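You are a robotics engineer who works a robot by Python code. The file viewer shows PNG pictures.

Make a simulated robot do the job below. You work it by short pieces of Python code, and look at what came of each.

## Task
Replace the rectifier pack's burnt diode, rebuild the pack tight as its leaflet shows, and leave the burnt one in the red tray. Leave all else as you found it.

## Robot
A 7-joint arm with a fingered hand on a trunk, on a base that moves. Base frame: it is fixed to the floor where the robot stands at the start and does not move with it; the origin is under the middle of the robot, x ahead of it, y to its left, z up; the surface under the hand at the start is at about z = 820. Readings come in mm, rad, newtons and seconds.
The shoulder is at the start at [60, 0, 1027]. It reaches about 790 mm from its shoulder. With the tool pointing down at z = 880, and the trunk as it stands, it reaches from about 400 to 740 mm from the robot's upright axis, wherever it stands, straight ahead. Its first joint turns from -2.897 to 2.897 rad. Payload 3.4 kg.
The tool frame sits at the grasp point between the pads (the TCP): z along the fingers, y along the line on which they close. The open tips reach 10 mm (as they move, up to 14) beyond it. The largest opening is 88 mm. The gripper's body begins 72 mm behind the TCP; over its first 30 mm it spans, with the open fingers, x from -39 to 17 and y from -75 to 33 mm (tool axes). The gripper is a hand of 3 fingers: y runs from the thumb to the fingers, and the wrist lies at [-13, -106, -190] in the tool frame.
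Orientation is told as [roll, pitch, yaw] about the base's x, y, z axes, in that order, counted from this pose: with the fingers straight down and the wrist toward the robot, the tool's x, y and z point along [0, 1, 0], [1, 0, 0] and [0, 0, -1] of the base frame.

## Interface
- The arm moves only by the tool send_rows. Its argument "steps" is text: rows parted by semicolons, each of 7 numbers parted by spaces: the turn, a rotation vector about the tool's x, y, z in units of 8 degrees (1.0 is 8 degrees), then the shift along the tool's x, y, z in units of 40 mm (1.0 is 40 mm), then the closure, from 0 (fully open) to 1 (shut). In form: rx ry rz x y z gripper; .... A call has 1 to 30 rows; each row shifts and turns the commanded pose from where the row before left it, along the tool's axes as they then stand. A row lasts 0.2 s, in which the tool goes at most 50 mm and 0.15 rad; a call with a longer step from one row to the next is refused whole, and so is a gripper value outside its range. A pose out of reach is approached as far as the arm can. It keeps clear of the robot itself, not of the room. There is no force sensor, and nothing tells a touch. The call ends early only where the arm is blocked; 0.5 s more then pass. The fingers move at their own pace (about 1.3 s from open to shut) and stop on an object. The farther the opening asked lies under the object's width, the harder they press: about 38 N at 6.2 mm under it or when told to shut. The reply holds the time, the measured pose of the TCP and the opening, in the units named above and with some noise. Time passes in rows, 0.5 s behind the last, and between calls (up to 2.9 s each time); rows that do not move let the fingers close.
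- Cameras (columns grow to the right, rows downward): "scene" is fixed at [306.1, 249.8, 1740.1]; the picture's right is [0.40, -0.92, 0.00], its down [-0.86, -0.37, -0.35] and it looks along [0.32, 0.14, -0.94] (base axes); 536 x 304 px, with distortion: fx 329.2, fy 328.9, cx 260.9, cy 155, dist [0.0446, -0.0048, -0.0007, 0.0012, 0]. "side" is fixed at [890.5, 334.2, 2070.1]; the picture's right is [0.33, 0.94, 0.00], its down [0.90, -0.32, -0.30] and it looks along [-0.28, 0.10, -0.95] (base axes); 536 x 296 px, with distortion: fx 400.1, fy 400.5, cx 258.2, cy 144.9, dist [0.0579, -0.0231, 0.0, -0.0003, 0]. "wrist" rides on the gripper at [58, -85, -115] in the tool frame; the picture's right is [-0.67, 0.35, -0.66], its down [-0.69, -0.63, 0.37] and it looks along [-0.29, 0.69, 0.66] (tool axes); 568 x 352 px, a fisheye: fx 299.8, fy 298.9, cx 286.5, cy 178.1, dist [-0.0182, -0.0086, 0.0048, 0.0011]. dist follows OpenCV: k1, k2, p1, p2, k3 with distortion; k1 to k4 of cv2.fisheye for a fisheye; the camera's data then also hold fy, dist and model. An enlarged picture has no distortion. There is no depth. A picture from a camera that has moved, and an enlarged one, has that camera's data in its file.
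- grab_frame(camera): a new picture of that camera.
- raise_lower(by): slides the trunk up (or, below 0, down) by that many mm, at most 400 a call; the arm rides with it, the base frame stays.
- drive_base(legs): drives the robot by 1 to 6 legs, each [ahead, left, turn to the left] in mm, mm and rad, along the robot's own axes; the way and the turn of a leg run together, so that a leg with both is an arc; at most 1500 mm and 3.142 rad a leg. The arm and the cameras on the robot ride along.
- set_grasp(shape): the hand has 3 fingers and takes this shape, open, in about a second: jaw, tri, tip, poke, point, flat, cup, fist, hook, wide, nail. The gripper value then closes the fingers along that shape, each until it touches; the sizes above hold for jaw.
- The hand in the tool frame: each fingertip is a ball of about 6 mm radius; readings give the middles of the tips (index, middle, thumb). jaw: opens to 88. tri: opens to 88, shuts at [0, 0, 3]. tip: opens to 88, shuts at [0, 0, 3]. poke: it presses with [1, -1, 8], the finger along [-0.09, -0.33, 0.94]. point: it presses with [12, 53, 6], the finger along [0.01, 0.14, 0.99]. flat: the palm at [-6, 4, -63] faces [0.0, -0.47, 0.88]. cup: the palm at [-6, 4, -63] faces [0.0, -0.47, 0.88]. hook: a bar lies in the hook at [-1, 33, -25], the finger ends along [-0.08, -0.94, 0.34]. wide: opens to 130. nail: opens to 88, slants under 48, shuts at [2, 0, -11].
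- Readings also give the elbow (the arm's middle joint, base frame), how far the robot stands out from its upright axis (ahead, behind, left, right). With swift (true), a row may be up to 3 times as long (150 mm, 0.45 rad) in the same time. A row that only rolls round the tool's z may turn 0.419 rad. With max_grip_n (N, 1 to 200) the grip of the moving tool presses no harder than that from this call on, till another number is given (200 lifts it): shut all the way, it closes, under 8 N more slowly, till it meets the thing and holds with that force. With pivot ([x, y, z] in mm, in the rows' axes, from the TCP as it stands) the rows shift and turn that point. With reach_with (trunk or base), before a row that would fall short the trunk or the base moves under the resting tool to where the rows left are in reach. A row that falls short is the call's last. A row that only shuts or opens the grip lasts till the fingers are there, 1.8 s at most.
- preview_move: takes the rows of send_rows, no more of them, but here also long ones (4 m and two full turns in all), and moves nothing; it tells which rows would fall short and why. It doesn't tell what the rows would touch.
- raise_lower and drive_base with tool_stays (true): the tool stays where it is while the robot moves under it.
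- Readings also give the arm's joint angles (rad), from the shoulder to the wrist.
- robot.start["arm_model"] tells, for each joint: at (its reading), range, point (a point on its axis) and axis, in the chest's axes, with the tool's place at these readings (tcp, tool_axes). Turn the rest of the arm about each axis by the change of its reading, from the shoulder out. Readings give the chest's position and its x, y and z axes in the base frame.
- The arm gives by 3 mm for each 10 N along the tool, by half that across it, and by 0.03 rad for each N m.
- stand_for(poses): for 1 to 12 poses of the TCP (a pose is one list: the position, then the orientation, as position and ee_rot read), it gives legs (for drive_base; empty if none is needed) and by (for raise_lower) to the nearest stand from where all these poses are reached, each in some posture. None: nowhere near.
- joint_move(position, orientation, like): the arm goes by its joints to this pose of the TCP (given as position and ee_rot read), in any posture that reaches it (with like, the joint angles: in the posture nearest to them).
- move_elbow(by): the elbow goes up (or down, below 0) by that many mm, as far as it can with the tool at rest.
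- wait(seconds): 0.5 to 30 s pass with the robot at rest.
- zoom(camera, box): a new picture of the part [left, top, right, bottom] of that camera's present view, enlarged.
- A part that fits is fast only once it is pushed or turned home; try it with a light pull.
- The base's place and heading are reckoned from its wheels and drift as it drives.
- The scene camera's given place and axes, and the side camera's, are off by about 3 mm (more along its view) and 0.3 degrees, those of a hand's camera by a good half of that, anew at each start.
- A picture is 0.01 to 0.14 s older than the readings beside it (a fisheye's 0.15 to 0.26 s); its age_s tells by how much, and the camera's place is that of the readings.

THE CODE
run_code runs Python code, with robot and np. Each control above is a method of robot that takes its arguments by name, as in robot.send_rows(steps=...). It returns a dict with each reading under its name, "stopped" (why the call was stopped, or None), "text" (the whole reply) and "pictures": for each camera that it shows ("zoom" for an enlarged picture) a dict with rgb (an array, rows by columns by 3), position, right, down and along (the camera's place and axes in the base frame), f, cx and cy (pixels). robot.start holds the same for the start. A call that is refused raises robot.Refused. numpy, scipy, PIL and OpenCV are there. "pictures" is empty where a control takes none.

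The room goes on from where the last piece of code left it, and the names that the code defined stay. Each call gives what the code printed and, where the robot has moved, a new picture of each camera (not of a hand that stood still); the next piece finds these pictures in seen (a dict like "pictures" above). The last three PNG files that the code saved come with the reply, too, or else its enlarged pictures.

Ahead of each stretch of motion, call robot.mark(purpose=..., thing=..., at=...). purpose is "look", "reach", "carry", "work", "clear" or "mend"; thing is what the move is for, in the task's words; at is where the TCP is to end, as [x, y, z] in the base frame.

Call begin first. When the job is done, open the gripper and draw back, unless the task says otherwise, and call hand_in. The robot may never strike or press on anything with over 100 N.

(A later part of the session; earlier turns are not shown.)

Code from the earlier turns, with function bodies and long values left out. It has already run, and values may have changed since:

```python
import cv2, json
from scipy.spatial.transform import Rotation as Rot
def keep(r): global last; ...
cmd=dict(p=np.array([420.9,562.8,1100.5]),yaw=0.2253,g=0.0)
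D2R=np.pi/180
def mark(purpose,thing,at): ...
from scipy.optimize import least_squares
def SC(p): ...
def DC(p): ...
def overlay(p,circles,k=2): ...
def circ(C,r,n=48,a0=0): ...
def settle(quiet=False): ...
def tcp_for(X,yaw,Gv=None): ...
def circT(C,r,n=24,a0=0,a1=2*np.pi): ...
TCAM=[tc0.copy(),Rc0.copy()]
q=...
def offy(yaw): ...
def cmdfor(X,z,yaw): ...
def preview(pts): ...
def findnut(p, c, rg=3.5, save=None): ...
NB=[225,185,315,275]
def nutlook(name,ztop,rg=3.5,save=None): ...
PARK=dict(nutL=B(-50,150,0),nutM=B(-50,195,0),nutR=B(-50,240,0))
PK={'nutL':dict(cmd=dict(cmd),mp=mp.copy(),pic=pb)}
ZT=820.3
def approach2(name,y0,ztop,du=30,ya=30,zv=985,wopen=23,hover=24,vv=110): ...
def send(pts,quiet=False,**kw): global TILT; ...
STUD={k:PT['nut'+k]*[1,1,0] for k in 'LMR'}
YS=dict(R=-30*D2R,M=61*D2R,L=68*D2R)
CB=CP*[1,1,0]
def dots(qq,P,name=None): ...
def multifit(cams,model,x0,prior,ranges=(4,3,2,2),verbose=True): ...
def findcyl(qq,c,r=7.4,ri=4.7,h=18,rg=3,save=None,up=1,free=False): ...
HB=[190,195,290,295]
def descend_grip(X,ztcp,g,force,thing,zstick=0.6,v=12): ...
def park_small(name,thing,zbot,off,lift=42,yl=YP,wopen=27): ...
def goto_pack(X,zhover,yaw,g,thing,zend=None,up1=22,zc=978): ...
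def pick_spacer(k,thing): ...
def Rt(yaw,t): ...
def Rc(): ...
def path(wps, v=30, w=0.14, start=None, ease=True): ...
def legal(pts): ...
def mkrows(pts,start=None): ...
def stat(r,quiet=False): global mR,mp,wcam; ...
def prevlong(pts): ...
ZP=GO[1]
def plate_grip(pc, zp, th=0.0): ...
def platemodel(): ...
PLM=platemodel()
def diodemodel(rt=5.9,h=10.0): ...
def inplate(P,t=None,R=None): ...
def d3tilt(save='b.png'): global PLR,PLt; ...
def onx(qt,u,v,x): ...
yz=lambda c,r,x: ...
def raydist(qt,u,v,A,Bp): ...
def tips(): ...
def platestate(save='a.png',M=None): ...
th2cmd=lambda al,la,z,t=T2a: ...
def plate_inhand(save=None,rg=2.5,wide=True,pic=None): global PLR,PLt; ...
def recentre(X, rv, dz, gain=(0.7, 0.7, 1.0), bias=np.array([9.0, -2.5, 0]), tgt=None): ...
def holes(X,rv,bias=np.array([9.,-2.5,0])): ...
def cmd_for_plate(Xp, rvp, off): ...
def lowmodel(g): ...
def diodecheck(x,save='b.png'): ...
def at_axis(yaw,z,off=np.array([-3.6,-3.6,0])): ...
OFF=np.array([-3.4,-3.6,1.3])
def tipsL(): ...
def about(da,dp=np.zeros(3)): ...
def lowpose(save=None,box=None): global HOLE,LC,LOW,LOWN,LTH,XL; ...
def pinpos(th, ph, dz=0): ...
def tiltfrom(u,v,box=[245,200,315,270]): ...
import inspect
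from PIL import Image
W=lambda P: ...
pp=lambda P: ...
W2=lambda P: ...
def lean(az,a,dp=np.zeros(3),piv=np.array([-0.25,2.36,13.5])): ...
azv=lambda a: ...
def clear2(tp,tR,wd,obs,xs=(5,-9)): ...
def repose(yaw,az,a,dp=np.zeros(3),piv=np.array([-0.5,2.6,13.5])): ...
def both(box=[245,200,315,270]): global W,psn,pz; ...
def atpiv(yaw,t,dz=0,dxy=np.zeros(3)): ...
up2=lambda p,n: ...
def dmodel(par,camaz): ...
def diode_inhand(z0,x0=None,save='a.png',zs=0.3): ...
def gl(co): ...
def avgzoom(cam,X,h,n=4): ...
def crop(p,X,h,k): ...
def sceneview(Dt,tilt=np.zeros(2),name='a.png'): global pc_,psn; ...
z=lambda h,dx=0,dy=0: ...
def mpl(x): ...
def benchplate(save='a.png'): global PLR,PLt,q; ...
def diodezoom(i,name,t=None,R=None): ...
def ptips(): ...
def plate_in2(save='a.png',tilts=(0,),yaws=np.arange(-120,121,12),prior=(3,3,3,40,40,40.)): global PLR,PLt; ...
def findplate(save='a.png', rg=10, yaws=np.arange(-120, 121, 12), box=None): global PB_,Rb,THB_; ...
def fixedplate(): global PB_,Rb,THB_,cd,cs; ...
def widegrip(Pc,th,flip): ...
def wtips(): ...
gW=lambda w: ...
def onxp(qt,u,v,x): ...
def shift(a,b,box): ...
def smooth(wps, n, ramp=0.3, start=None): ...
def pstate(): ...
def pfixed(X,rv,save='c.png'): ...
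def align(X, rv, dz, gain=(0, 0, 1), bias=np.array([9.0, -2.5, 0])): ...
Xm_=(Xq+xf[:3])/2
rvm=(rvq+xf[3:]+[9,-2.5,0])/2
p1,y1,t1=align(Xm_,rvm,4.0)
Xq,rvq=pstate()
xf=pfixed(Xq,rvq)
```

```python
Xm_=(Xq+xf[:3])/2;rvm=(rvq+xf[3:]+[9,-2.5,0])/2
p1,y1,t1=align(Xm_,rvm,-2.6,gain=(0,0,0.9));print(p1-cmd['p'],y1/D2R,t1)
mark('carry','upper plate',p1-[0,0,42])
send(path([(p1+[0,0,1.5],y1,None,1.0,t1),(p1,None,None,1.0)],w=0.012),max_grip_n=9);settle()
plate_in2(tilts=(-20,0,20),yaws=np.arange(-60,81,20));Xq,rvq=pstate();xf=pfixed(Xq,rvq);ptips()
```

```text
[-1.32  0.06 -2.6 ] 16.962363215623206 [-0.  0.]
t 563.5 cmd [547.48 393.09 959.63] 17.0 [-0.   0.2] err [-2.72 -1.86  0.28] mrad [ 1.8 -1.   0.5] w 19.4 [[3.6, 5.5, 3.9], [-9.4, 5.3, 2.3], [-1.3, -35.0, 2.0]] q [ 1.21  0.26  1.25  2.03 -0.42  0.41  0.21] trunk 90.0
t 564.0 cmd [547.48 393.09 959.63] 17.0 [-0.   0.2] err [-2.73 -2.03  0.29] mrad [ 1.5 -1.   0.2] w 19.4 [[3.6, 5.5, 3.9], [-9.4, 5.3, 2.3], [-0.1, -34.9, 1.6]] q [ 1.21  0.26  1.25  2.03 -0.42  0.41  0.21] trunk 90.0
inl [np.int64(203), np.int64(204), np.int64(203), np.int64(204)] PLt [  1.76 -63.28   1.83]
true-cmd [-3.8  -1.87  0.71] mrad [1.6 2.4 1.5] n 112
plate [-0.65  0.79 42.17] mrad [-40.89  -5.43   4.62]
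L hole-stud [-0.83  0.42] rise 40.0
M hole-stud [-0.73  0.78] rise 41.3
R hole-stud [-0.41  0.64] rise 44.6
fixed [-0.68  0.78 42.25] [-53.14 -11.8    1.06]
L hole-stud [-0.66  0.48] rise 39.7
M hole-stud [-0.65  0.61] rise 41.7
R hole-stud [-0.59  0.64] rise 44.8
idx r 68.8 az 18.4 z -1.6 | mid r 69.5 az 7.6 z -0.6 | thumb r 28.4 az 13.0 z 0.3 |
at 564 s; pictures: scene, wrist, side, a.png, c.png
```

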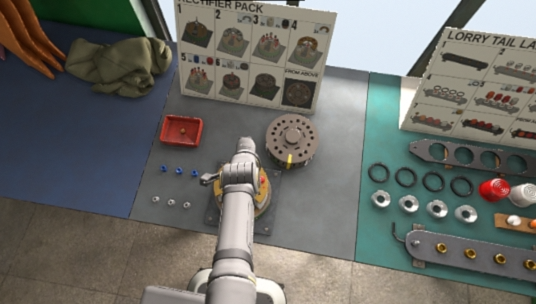

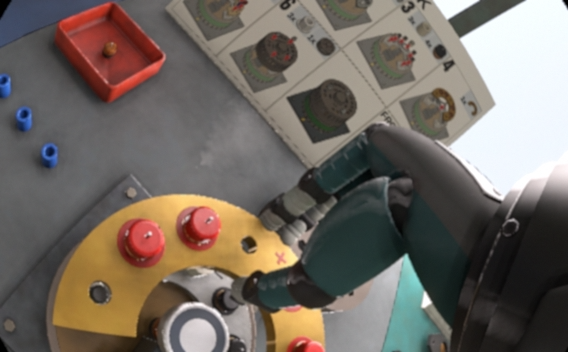

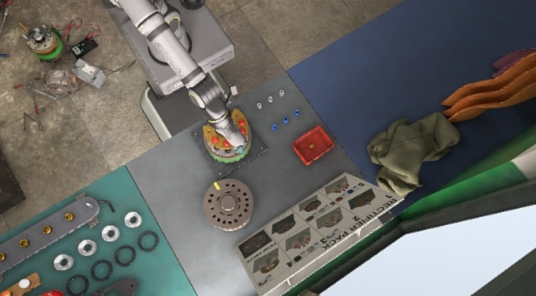

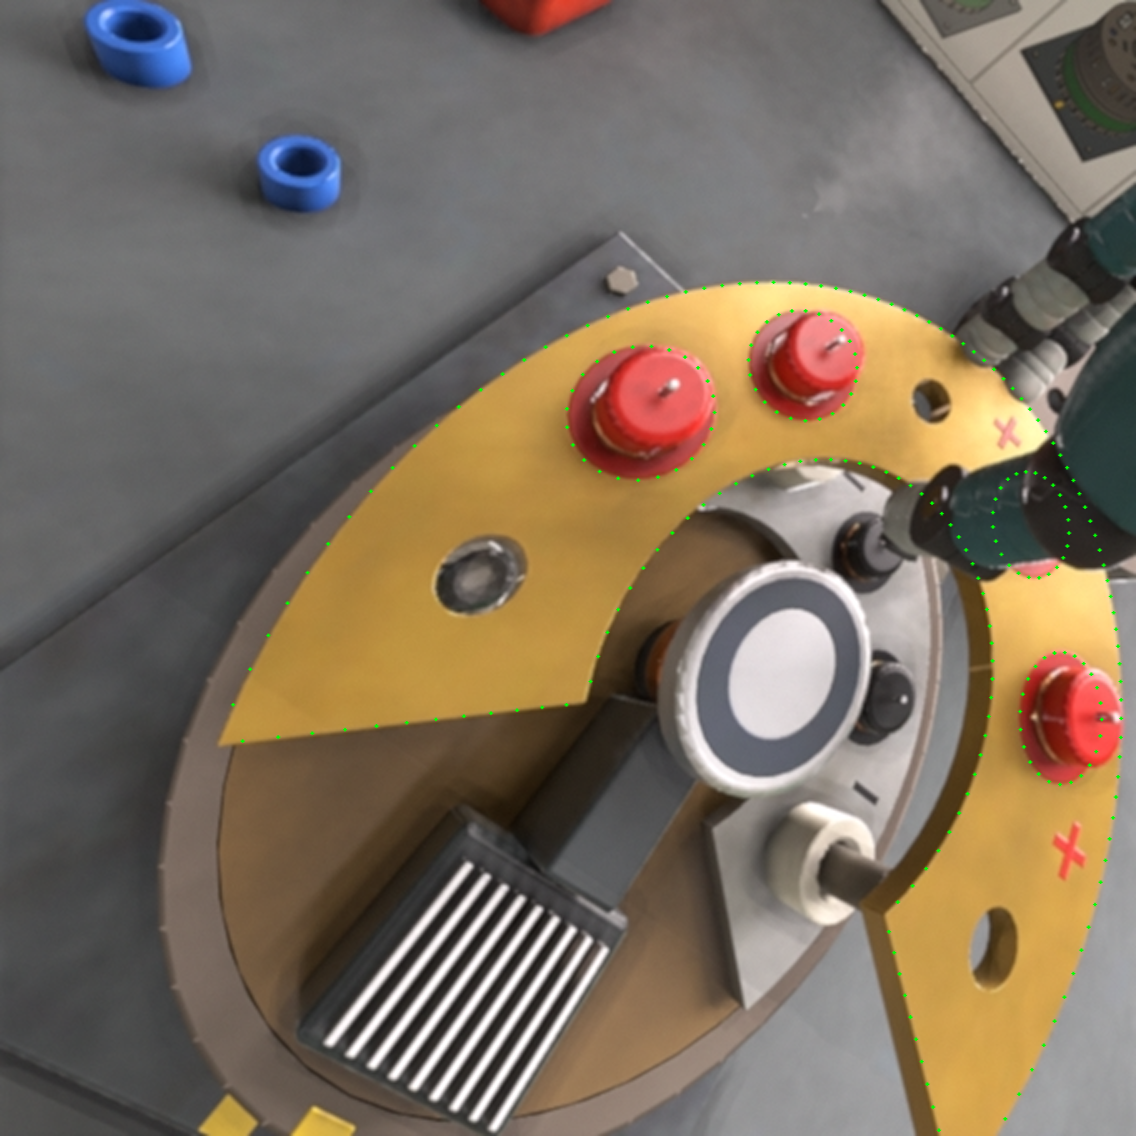

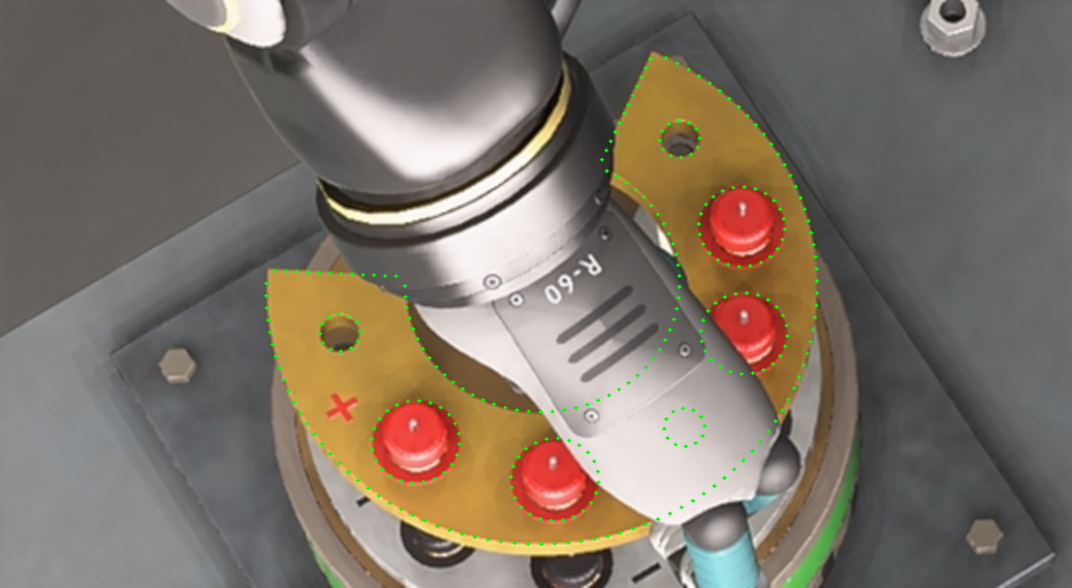

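```python
p0=cmd['p'].copy()
send(path([(p0+[0.6,-0.45,-0.8],None,None,1.0),(p0+[0.6,-0.45,-10],None,None,2.0)]),max_grip_n=9);settle()
plate_in2(tilts=(-40,-20,0,20,40),yaws=np.arange(-60,61,20));Xq,rvq=pstate();xf=pfixed(Xq,rvq);ptips()
```

```text
t 565.7 cmd [548.08 392.64 949.63] 17.0 [-0.   0.2] err [-3.11 -3.12 -0.56] mrad [ 2.2 -0.6 -1.1] w 18.7 [[3.6, 5.5, 3.9], [-8.7, 5.2, 3.2], [-0.1, -34.9, 1.6]] q [ 1.16  0.27  1.19  2.04 -0.45  0.38  0.23] trunk 90.0
t 566.2 cmd [548.08 392.64 949.63] 17.0 [-0.   0.2] err [-3.24 -3.15 -0.67] mrad [ 2.  -0.4 -1.2] w 18.7 [[3.6, 5.5, 3.9], [-8.7, 5.2, 3.2], [-0.1, -34.9, 1.6]] q [ 1.16  0.27  1.19  2.04 -0.45  0.38  0.23] trunk 90.0
inl [np.int64(196), np.int64(194), np.int64(191), np.int64(193)] PLt [  2.71 -63.22   2.06]
true-cmd [-3.71 -2.89  0.87] mrad [2.7 0.3 0.5] n 119
plate [-0.2   0.32 31.97] mrad [ -0.59   6.3  -11.28]
L hole-stud [0.26 0.56] rise 31.8
M hole-stud [-0.01 -0.23] rise 31.4
R hole-stud [-0.79  0.33] rise 32.5
fixed [-0.31  0.33 32.03] [-11.75   4.66 -13.09]
L hole-stud [0.24 0.61] rise 31.6
M hole-stud [-0.07 -0.32] rise 31.6
R hole-stud [-0.98  0.34] rise 32.6
idx r 68.7 az 18.4 z -1.4 | mid r 69.4 az 8.2 z -0.7 | thumb r 28.5 az 12.0 z 0.6 |
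at 566 s; pictures: scene, wrist, side, a.png, c.png
```

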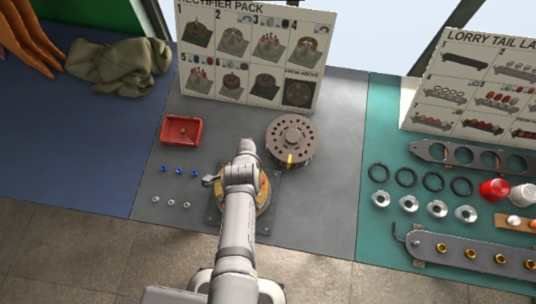

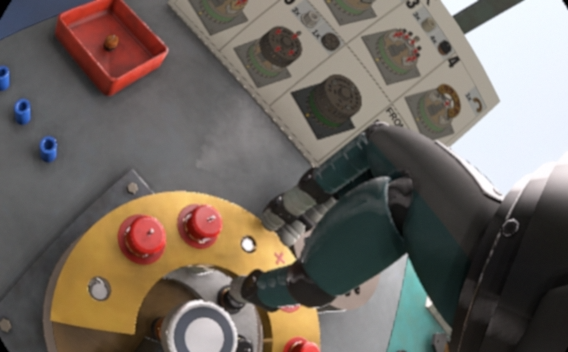

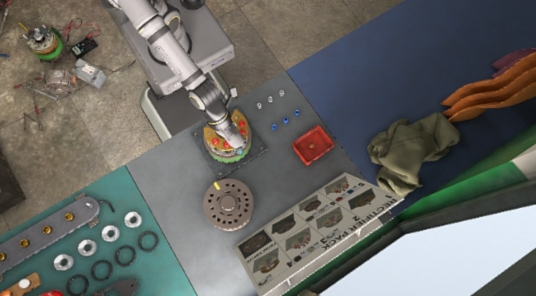

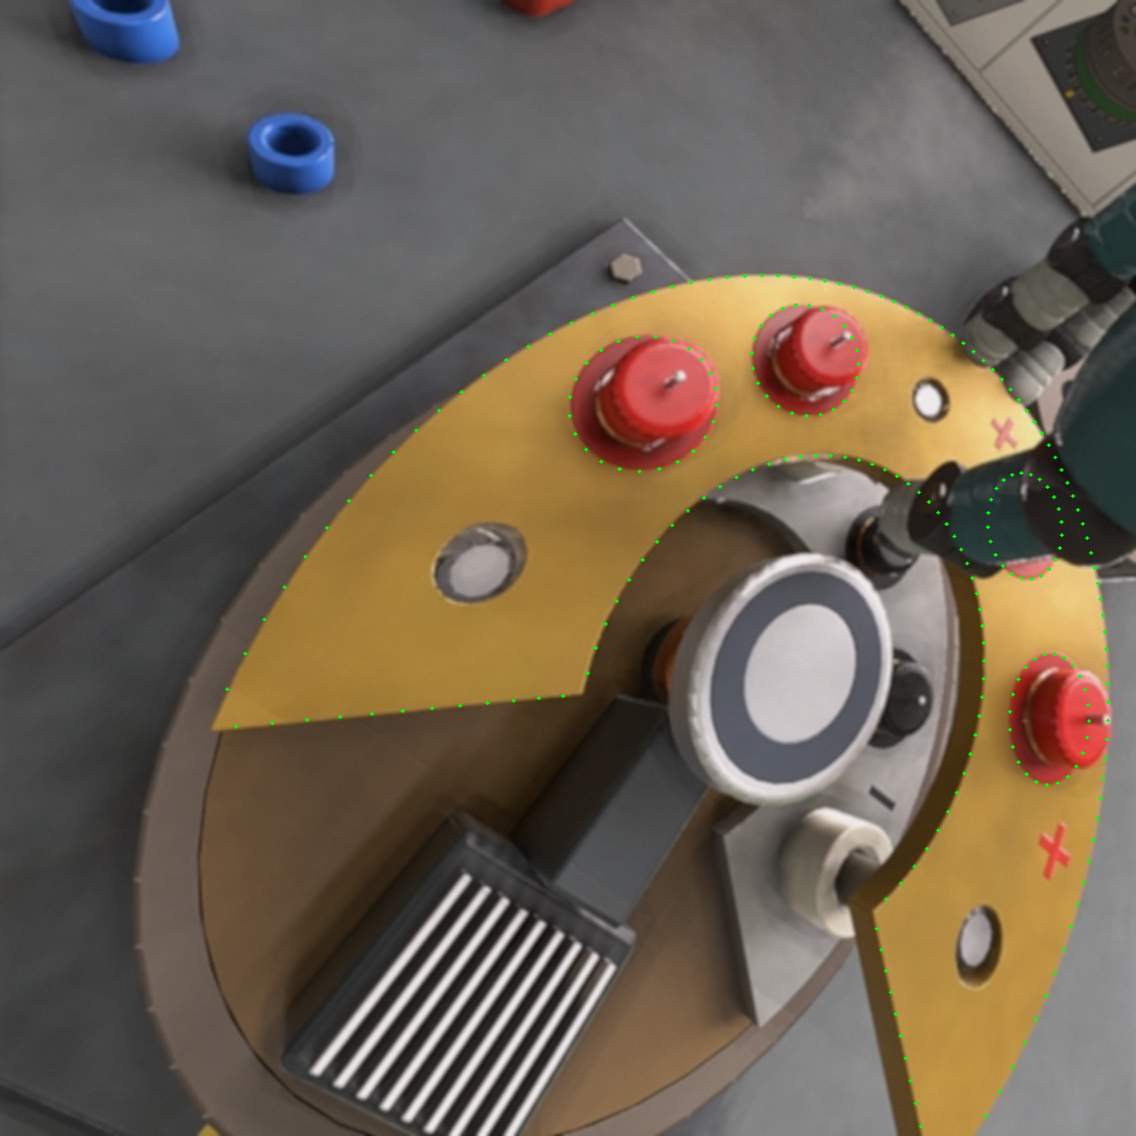

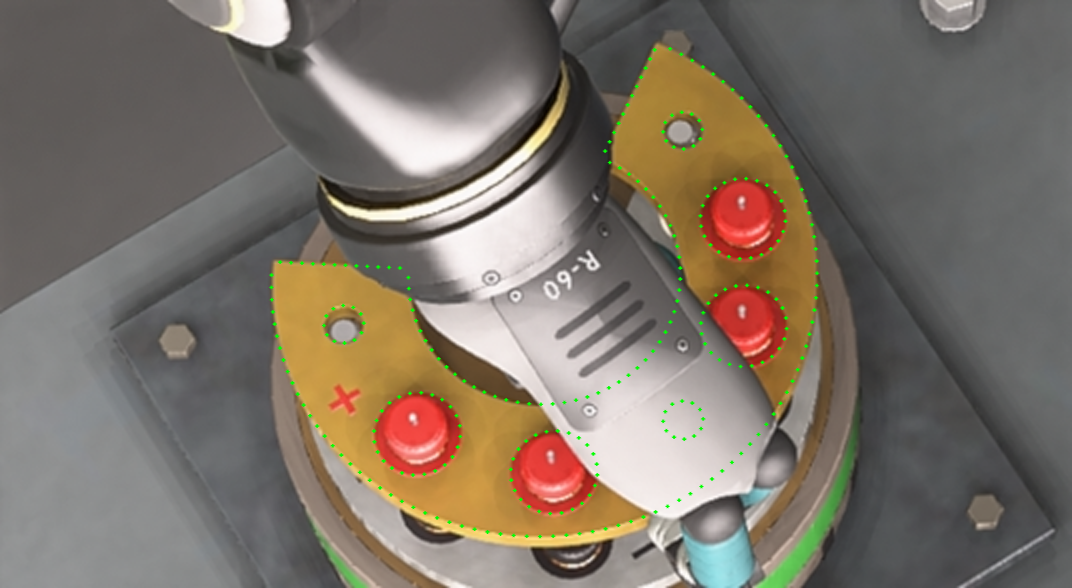

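```python
p0=cmd['p'].copy()
send(path([(p0+[0.6,0.1,-14],cmd['yaw']+0.006,None,4.0),(p0+[0.7,0.1,-29],None,None,3.0)]),max_grip_n=9);settle()
plate_in2(tilts=(-40,-20,0,20,40),yaws=np.arange(-60,61,20));Xq,rvq=pstate();xf=pfixed(Xq,rvq);ptips()
```

```text
t 568.5 cmd [548.78 392.74 920.63] 17.3 [-0.   0.2] err [-4.22 -1.88  2.04] mrad [ 1.1 -1.3 -0.4] w 19.0 [[3.6, 5.5, 3.9], [-8.1, 4.3, 2.7], [-0.1, -36.4, 2.1]] q [ 1.01  0.31  1.03  2.07 -0.56  0.3   0.32] trunk 90.0
t 569.0 cmd [548.78 392.74 920.63] 17.3 [-0.   0.2] err [-4.27 -1.81  2.08] mrad [ 0.8 -1.7 -0.2] w 19.0 [[3.6, 5.5, 3.9], [-8.1, 4.3, 2.7], [-0.1, -36.4, 2.1]] q [ 1.01  0.3   1.03  2.07 -0.56  0.3   0.32] trunk 90.0
inl [np.int64(190), np.int64(189), np.int64(191), np.int64(189)] PLt [  2.65 -63.51   2.3 ]
true-cmd [-4.09 -1.91  1.3 ] mrad [1.6 1.1 3.4] n 98
plate [0.01 0.7  3.22] mrad [-35.78 -12.76  -1.03]
L hole-stud [0.11 0.5 ] rise 1.0
M hole-stud [0.07 0.47] rise 2.8
R hole-stud [-0.01  0.58] rise 5.4
fixed [0.01 0.68 3.34] [-50.77 -18.6   -3.24]
L hole-stud [0.25 0.49] rise 0.7
M hole-stud [0.15 0.32] rise 3.2
R hole-stud [-0.1   0.55] rise 5.8
idx r 69.0 az 18.4 z -1.7 | mid r 68.7 az 8.6 z -1.0 | thumb r 27.3 az 11.8 z 0.0 |
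at 569 s; pictures: scene, wrist, side, a.png, c.png
```

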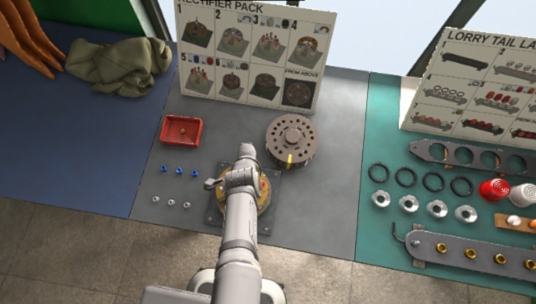

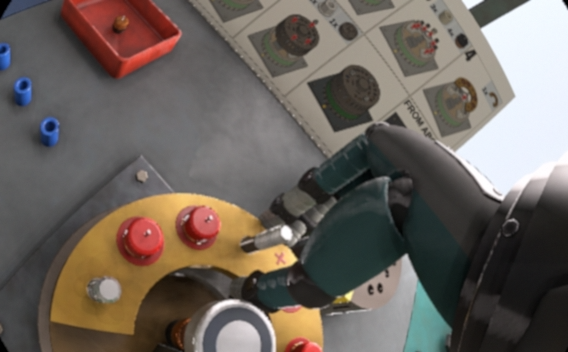

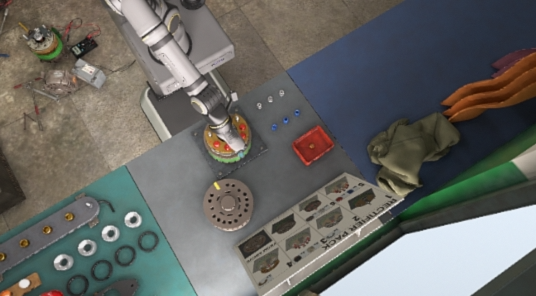

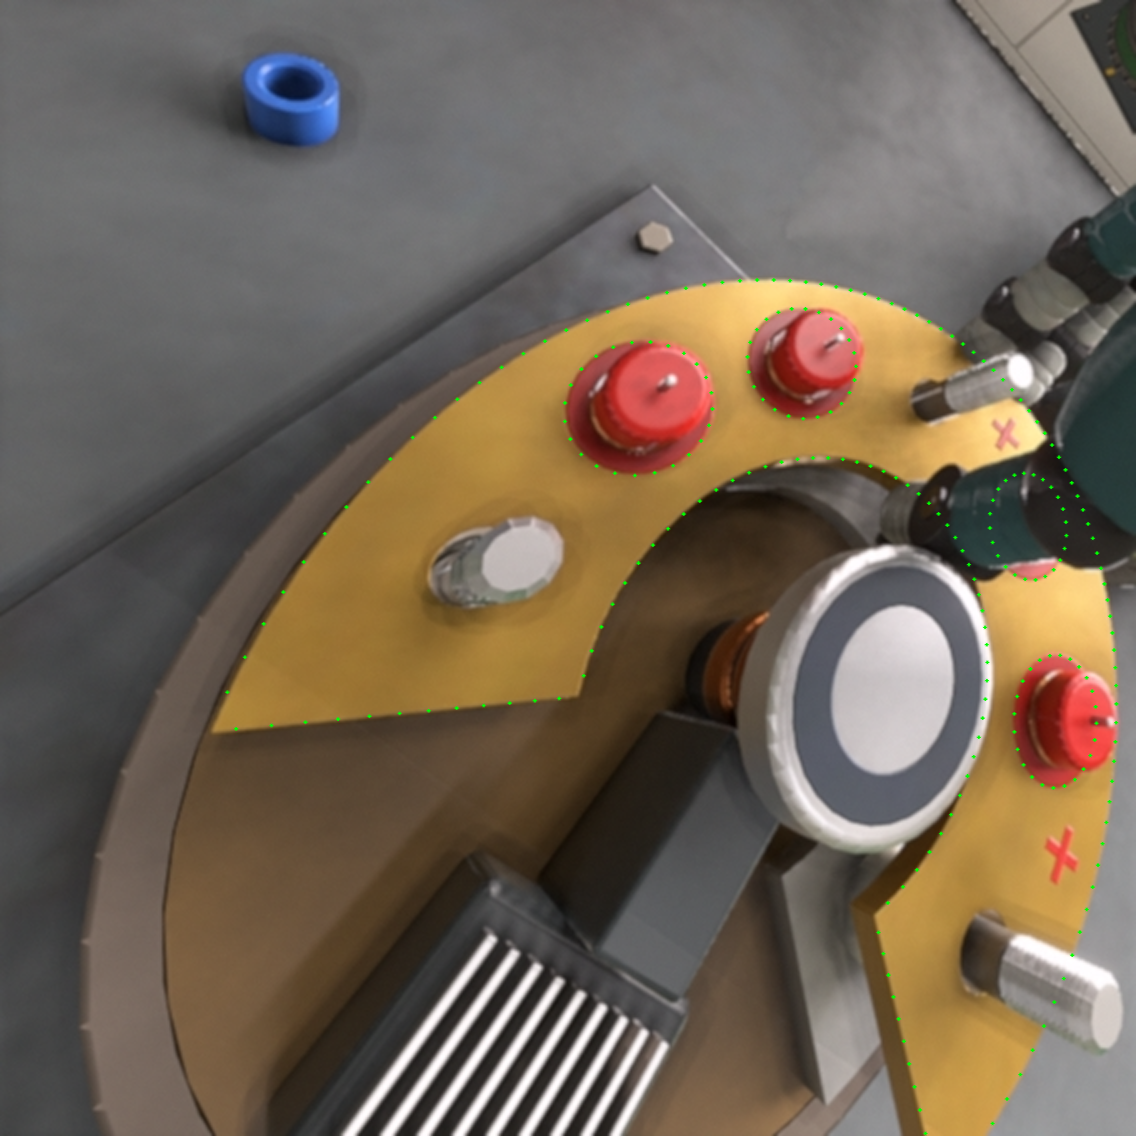

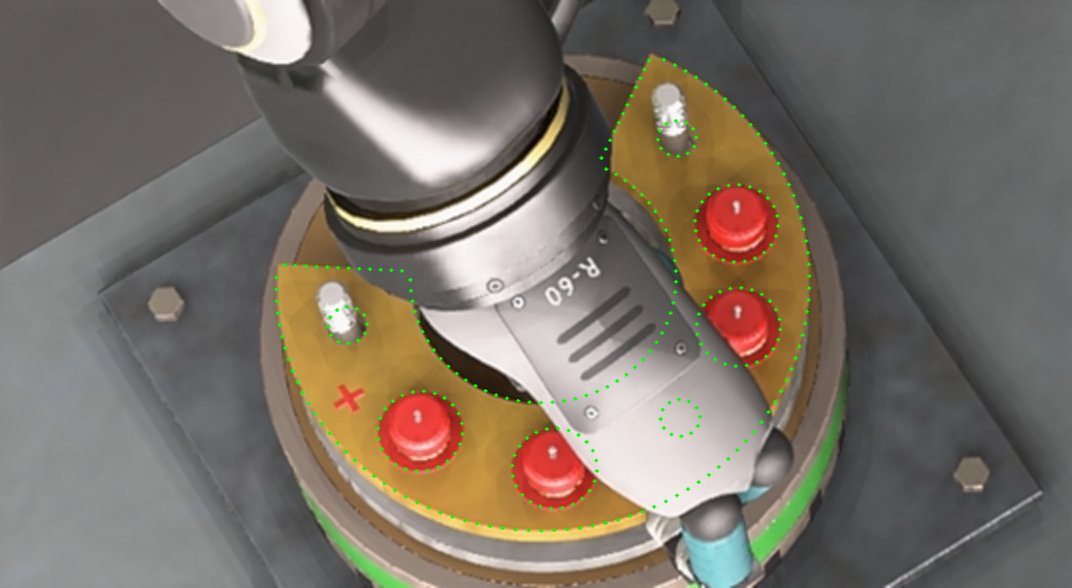

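```python
p0=cmd['p'].copy();y0=cmd['yaw']
send(path([(p0+[0.1,-0.3,-3.8],None,None,1.3)])+[(p0+[0.1,-0.3,-3.8],y0,1.0,cmd['t'])],max_grip_n=9)
mark('clear','upper plate',p0+[0,0,60])
send([(cmd['p'],y0,gW(60),cmd['t'])],max_grip_n=9)
plate_in2(tilts=(-40,-20,0,20,40),yaws=np.arange(-60,61,20));Xq,rvq=pstate();xf=pfixed(Xq,rvq);ptips()
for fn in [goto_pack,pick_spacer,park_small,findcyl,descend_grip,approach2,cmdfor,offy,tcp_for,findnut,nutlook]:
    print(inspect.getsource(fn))
print(PARK,{k:(v if k!='plate' else 0) for k,v in PK.items()},YS,OFF,NB,HB)
```

```text
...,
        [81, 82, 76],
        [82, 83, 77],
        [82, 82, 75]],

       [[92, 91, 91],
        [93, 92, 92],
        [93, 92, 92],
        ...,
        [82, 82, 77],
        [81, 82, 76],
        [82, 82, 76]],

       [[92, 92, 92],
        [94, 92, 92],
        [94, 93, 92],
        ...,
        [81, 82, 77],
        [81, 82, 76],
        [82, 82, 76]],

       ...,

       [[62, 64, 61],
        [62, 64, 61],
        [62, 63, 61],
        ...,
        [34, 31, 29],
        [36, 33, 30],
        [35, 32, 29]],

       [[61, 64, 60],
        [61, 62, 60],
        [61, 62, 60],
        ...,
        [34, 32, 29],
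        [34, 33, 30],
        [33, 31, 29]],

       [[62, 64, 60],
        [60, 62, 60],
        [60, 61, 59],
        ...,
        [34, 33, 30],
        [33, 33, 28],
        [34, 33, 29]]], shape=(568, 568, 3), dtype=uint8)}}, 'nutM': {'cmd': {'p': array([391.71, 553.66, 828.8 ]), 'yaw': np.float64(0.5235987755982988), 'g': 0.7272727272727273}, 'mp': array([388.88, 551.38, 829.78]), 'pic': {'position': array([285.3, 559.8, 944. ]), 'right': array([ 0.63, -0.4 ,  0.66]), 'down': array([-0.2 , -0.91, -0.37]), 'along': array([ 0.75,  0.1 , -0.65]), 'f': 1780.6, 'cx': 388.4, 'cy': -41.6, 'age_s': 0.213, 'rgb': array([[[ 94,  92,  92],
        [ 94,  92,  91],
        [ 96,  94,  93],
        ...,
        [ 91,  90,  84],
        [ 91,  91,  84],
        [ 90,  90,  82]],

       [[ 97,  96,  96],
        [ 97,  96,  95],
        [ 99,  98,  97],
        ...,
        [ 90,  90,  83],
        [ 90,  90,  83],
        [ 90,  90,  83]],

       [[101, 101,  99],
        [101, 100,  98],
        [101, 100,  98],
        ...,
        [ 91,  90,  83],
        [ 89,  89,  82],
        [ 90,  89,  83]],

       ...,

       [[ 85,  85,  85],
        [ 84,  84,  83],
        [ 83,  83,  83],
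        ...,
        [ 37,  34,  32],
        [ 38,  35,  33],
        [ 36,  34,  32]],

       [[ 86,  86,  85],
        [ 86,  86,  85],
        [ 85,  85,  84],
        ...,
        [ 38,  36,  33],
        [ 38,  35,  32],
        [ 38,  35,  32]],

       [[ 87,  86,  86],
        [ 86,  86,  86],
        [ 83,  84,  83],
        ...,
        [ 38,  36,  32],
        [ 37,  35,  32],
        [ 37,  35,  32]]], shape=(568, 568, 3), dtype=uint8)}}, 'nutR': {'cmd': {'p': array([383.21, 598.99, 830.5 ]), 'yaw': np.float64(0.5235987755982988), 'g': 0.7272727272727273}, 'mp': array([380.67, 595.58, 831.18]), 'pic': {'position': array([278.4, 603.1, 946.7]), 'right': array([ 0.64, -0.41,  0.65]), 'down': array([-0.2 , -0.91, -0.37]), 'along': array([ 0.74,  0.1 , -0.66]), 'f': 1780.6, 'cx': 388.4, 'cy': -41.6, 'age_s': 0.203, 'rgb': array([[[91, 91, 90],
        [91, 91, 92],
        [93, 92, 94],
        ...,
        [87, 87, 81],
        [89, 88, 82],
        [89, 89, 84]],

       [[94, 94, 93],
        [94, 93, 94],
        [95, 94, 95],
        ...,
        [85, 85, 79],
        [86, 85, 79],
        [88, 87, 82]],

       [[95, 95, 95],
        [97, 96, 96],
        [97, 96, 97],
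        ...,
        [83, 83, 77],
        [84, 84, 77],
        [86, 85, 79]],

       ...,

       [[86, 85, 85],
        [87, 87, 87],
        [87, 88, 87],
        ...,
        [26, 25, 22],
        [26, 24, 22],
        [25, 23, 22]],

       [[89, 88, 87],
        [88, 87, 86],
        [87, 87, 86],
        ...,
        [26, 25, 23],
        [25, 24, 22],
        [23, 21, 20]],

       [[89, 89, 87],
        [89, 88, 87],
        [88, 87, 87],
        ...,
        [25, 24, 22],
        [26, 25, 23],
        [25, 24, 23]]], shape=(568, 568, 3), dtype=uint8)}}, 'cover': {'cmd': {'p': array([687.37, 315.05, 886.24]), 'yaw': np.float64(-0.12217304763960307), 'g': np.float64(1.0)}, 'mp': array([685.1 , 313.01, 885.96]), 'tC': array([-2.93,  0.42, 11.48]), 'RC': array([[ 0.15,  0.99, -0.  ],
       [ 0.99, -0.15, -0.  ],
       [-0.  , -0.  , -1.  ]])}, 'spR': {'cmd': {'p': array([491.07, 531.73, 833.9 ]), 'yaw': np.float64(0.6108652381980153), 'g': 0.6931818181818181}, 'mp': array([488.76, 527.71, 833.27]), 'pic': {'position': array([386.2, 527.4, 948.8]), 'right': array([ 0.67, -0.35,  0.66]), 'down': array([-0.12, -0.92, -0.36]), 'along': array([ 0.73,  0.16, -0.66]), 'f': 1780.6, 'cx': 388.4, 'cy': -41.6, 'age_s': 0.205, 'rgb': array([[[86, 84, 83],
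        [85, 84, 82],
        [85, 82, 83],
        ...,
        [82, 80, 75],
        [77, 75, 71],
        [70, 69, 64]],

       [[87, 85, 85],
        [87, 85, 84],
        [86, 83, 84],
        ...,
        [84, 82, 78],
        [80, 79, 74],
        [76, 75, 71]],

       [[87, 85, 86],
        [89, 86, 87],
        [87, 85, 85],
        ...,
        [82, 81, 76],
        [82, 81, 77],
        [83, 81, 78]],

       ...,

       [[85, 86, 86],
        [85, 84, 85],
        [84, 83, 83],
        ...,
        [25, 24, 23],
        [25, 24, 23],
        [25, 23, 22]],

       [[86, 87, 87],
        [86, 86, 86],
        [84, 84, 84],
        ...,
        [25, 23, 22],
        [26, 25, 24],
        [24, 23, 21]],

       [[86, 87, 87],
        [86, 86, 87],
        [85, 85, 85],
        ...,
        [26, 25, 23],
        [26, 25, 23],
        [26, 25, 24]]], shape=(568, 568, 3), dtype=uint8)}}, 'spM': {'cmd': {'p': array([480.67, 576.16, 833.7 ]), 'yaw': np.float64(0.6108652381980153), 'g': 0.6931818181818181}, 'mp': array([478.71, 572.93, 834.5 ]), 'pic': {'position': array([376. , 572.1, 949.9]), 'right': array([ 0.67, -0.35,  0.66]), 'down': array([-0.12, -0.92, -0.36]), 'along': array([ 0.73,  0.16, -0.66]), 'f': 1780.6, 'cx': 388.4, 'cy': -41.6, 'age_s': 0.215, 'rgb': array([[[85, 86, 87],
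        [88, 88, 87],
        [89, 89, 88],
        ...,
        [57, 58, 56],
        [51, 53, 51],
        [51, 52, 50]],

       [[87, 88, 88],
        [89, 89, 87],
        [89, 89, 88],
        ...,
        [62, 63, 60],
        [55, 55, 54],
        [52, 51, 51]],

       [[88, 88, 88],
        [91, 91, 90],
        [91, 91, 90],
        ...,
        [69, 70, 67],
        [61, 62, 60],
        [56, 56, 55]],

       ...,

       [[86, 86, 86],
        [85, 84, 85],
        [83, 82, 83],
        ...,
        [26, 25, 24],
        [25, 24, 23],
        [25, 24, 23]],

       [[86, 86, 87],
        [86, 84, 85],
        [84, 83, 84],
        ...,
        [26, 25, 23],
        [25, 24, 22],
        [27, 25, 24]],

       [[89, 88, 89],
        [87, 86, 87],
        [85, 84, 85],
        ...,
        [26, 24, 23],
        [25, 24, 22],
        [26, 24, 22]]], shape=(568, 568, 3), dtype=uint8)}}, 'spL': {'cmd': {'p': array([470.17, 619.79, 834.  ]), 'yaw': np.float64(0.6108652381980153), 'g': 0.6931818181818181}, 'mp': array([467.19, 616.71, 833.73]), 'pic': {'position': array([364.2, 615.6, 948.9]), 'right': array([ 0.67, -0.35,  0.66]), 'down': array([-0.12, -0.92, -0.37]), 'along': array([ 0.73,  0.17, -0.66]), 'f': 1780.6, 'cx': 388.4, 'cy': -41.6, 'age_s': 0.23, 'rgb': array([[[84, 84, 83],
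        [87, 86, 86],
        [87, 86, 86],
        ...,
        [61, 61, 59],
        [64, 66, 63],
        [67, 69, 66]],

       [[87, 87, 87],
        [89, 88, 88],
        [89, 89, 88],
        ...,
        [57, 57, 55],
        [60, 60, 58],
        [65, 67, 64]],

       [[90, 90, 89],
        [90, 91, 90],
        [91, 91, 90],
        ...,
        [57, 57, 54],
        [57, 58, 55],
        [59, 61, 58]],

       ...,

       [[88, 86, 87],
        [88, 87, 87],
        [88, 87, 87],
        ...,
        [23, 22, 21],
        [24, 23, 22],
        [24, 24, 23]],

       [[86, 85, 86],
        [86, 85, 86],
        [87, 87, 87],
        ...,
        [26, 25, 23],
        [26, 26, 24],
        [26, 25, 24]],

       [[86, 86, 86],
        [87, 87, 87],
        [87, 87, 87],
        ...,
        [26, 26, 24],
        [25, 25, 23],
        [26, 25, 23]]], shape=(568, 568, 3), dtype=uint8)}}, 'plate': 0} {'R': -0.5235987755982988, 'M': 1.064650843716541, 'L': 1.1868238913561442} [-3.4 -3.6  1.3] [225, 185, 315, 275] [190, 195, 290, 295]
at 577 s; pictures: scene, wrist, side, a.png, c.png
```

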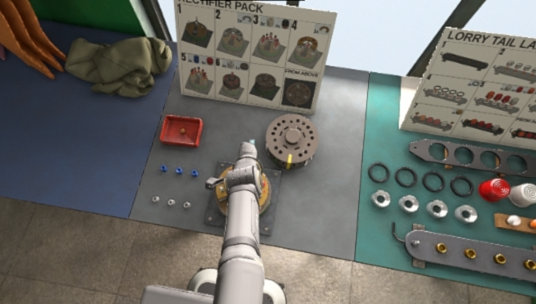

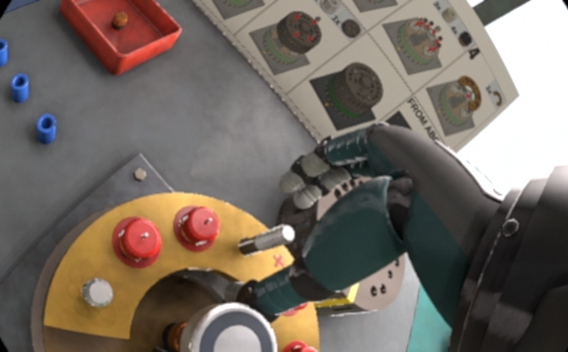

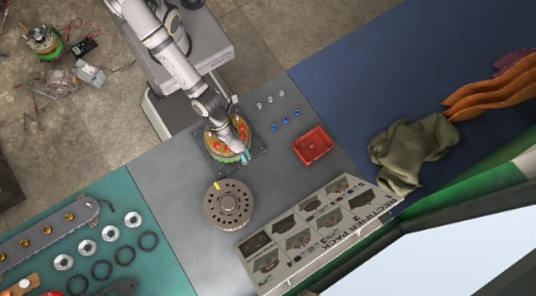

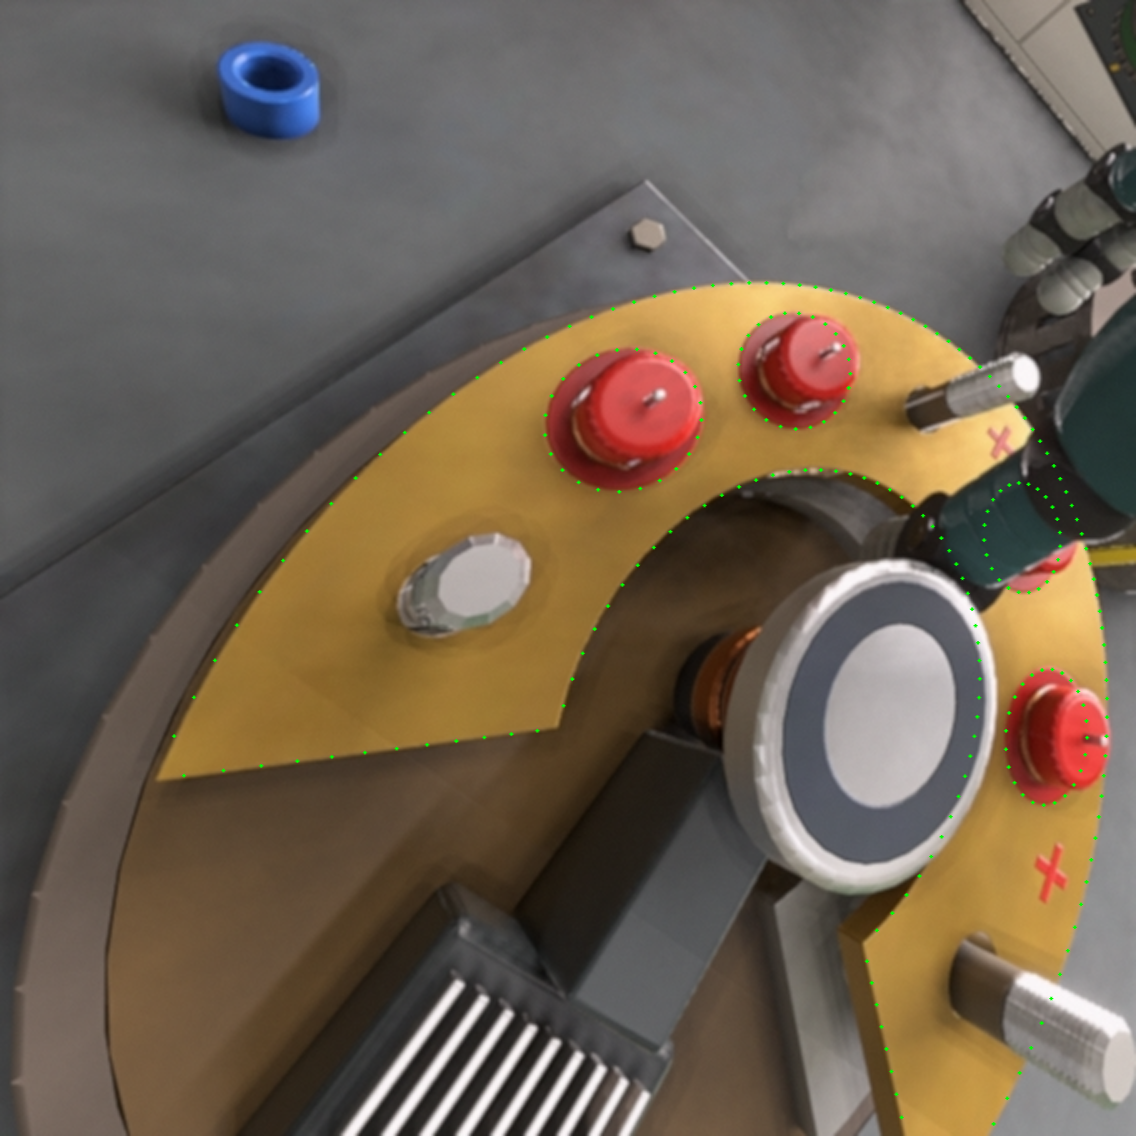

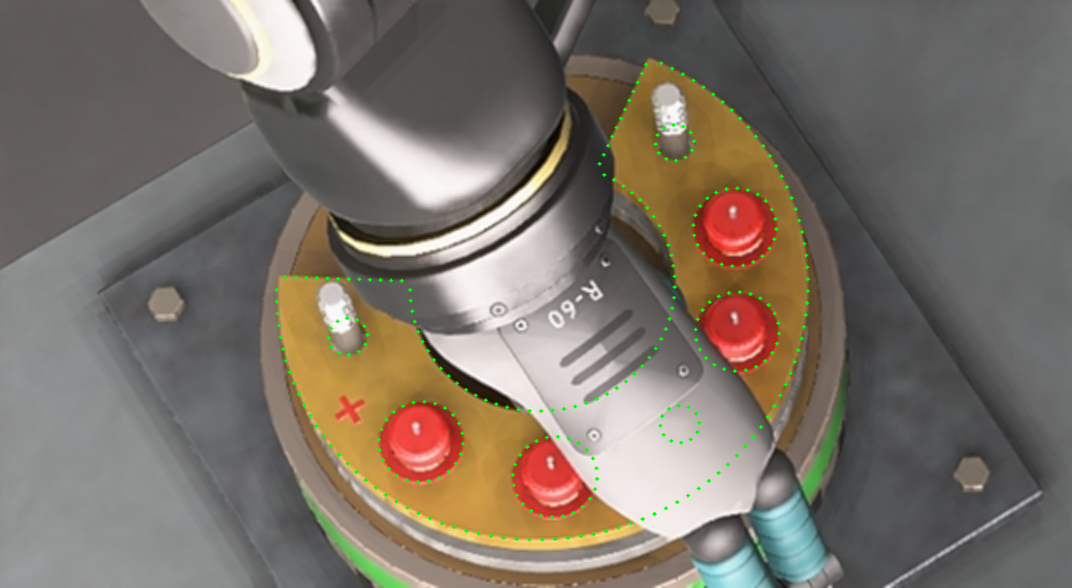

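```python
a=avgzoom('scene',CB+[0,0,915],30);b=avgzoom('side',CB+[0,0,915],30)
w=robot.grab_frame(camera='wrist')['pictures']['wrist']
print(a['rgb'].shape,b['rgb'].shape)
Image.fromarray(a['rgb']).save('a.png');Image.fromarray(b['rgb']).save('b.png');Image.fromarray(cv2.resize(w['rgb'],None,fx=2,fy=2,interpolation=cv2.INTER_CUBIC)).save('c.png')
```

```text
(306, 536, 3) (294, 536, 3)
at 578 s; pictures: a.png, b.png, c.png
```

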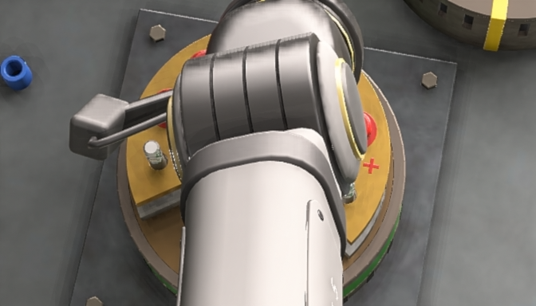

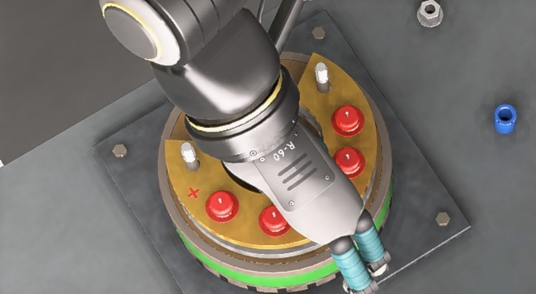

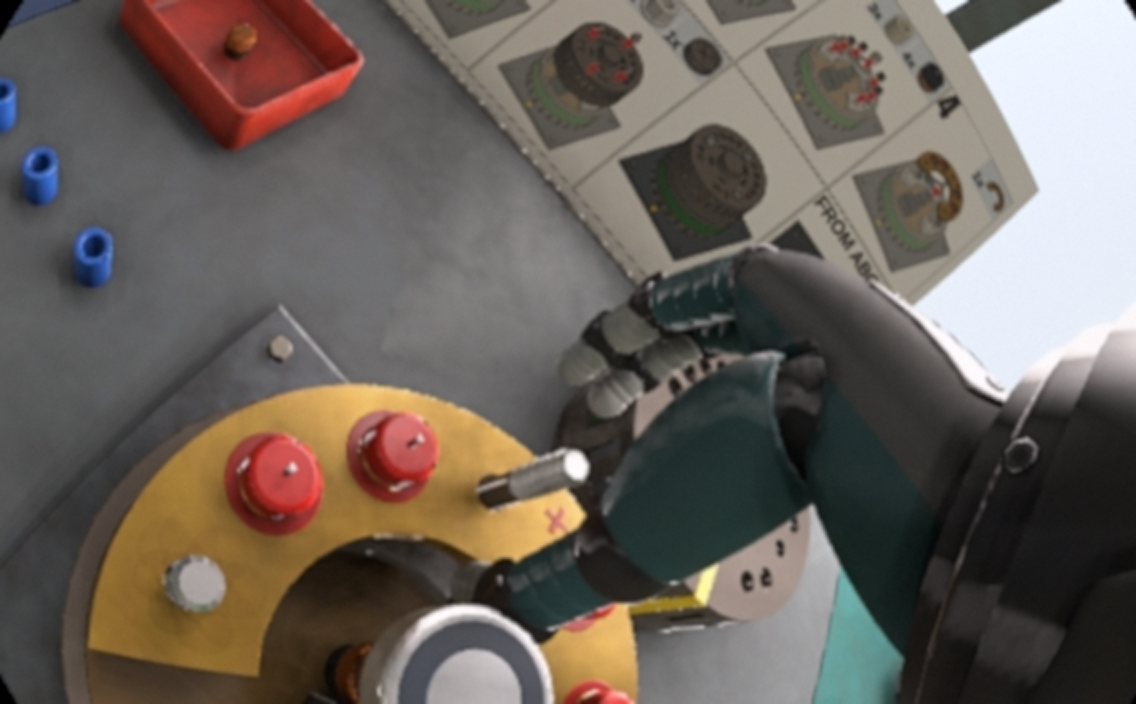

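```python
SPX={}
ims=[]
for k in ['spR','spM','spL']:
    X0=PK[k]['cmd']['p']*[1,1,0]+[-2.5,-3.3,ZT+18]
    cs=SC(avgzoom('scene',X0,14));cd=DC(avgzoom('side',X0,14))
    Xs,s1=findcyl(cs,X0,rg=4);Xd,s2=findcyl(cd,X0,rg=4)
    print(k,Xs,s1,Xd,s2)
    SPX[k]=(Xs+Xd)/2
    ims.append(np.vstack([overlay(cs,[circ(Xs,7.4),circ(Xs,4.7)],1)[:290,120:420],overlay(cd,[circ(Xd,7.4),circ(Xd,4.7)],1)[:290,120:420]]))
Image.fromarray(np.hstack(ims)).save('a.png')
print(TCAM)
```

```text
spR [489.4  530.07 838.3 ] 3.83 [489.87 529.76 838.3 ] 3.79
spM [478.4  573.57 838.3 ] 3.84 [479.11 573.29 838.3 ] 3.83
spL [467.01 617.64 838.3 ] 3.82 [467.93 617.5  838.3 ] 3.79
[array([  58.75,  -85.27, -114.74]), array([[-0.67, -0.69, -0.29],
       [ 0.35, -0.63,  0.69],
       [-0.66,  0.36,  0.66]])]
at 578 s; pictures: a.png
```

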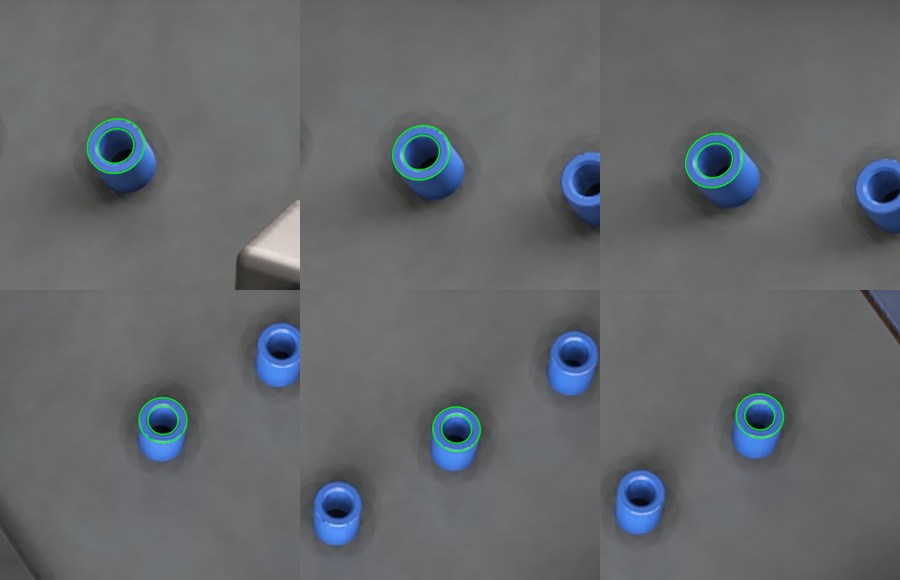

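```python
p0=cmd['p'].copy();o15=np.array([np.cos(0.26),np.sin(0.26),0])
yk=50*D2R
tg=tcp_for(SPX['spR']*[1,1,0]+[0,0,864],yk)-np.array([-2.5,-3.3,0.5])
up=path([(p0+0.5*o15+[0,0,8],None,None,5,np.zeros(2)),(p0+0.8*o15+[0,0,36],None,None,11)],ease=False)
st=dict(p=up[-1][0],yaw=up[-1][1],g=up[-1][2],t=np.zeros(2))
d=(tg-p0)*[1,1,0]
pa=path([(p0+[0,0,54]+0.02*d,None,None,18),(p0+[0,0,64]+0.2*d,24*D2R,None,28),(p0+[0,0,56]+0.62*d,36*D2R,None),(p0*[1,1,0]+0.92*d+[0,0,930],46*D2R,None),(tg+[0,0,16],yk,None),(tg,None,None,14)],v=38,w=0.145,start=st,ease=False)
pts=up+pa
print(len(pts),preview(pts))
mark('clear','upper plate',up[-1][0]);send(up,quiet=True) if False else None
for x in pts: print(np.round(x[0],1),round(x[1]/D2R,1),end=' | ')
```

```text
13 every row is in reach
[549.1 392.5 921. ] 17.3 | [549.4 392.6 925.5] 17.3 | [549.5 392.6 934.6] 17.3 | [549.6 392.6 943.7] 17.3 | [549.7 392.6 952.8] 17.3 | [547.8 395.2 970.3] 17.3 | [538.3 418.6 980.1] 23.5 | [524.7 452.2 976.5] 30.4 | [511.5 484.8 967.5] 37.3 | [501.3 510.1 941.7] 43.3 | [494.9 526.  910.2] 47.6 | [492.1 532.9 877.3] 50.0 | [492.1 532.9 863.5] 50.0 |
at 578 s; pictures: scene, wrist, side
```

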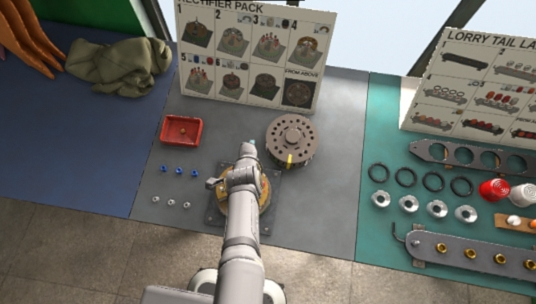

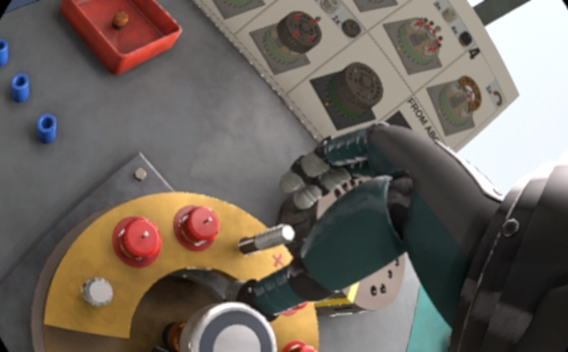

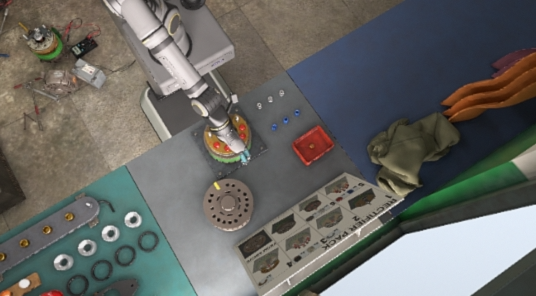

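```python
yk=32*D2R
tg=tcp_for(SPX['spR']*[1,1,0]+[0,0,864],yk)-np.array([-2.5,-3.3,0.5])
d=(tg-p0)*[1,1,0]
pa=path([(p0+[0,0,54]+0.02*d,None,None,18),(p0+[0,0,64]+0.2*d,20*D2R,None,28),(p0+[0,0,58]+0.65*d,26*D2R,None),(p0*[1,1,0]+0.96*d+[0,0,935],31*D2R,None),(tg+[0,0,16],yk,None),(tg,None,None,10)],v=36,w=0.145,start=st,ease=False)
print(preview(up+pa))
mark('reach','blue spacer',tg*[1,1,0]+[0,0,835]);send(up+pa,quiet=True)
r=keep(robot.set_grasp(shape='tip'));cmd['g']=0.;stat(r)
Image.fromarray(avgzoom('side',CB+[0,0,915],24)['rgb']).save('b.png')
Image.fromarray(avgzoom('scene',CB+[0,0,915],24)['rgb']).save('c.png')
```

```text
every row is in reach
t 582.4 cmd [491.98 532.89 863.5 ] 32.0 [0. 0.] err [-2.69 -0.44  0.95] mrad [-0.2 -1.2 -0.7] w 86.1 [[0.9, 49.7, 1.9], [-7.1, -3.2, -36.5], [0.2, -50.1, 0.9]] q [ 0.18  0.35  0.52  2.11 -1.06  0.14  0.94] trunk 90.0
at 582 s; pictures: scene, wrist, side, b.png, c.png
```

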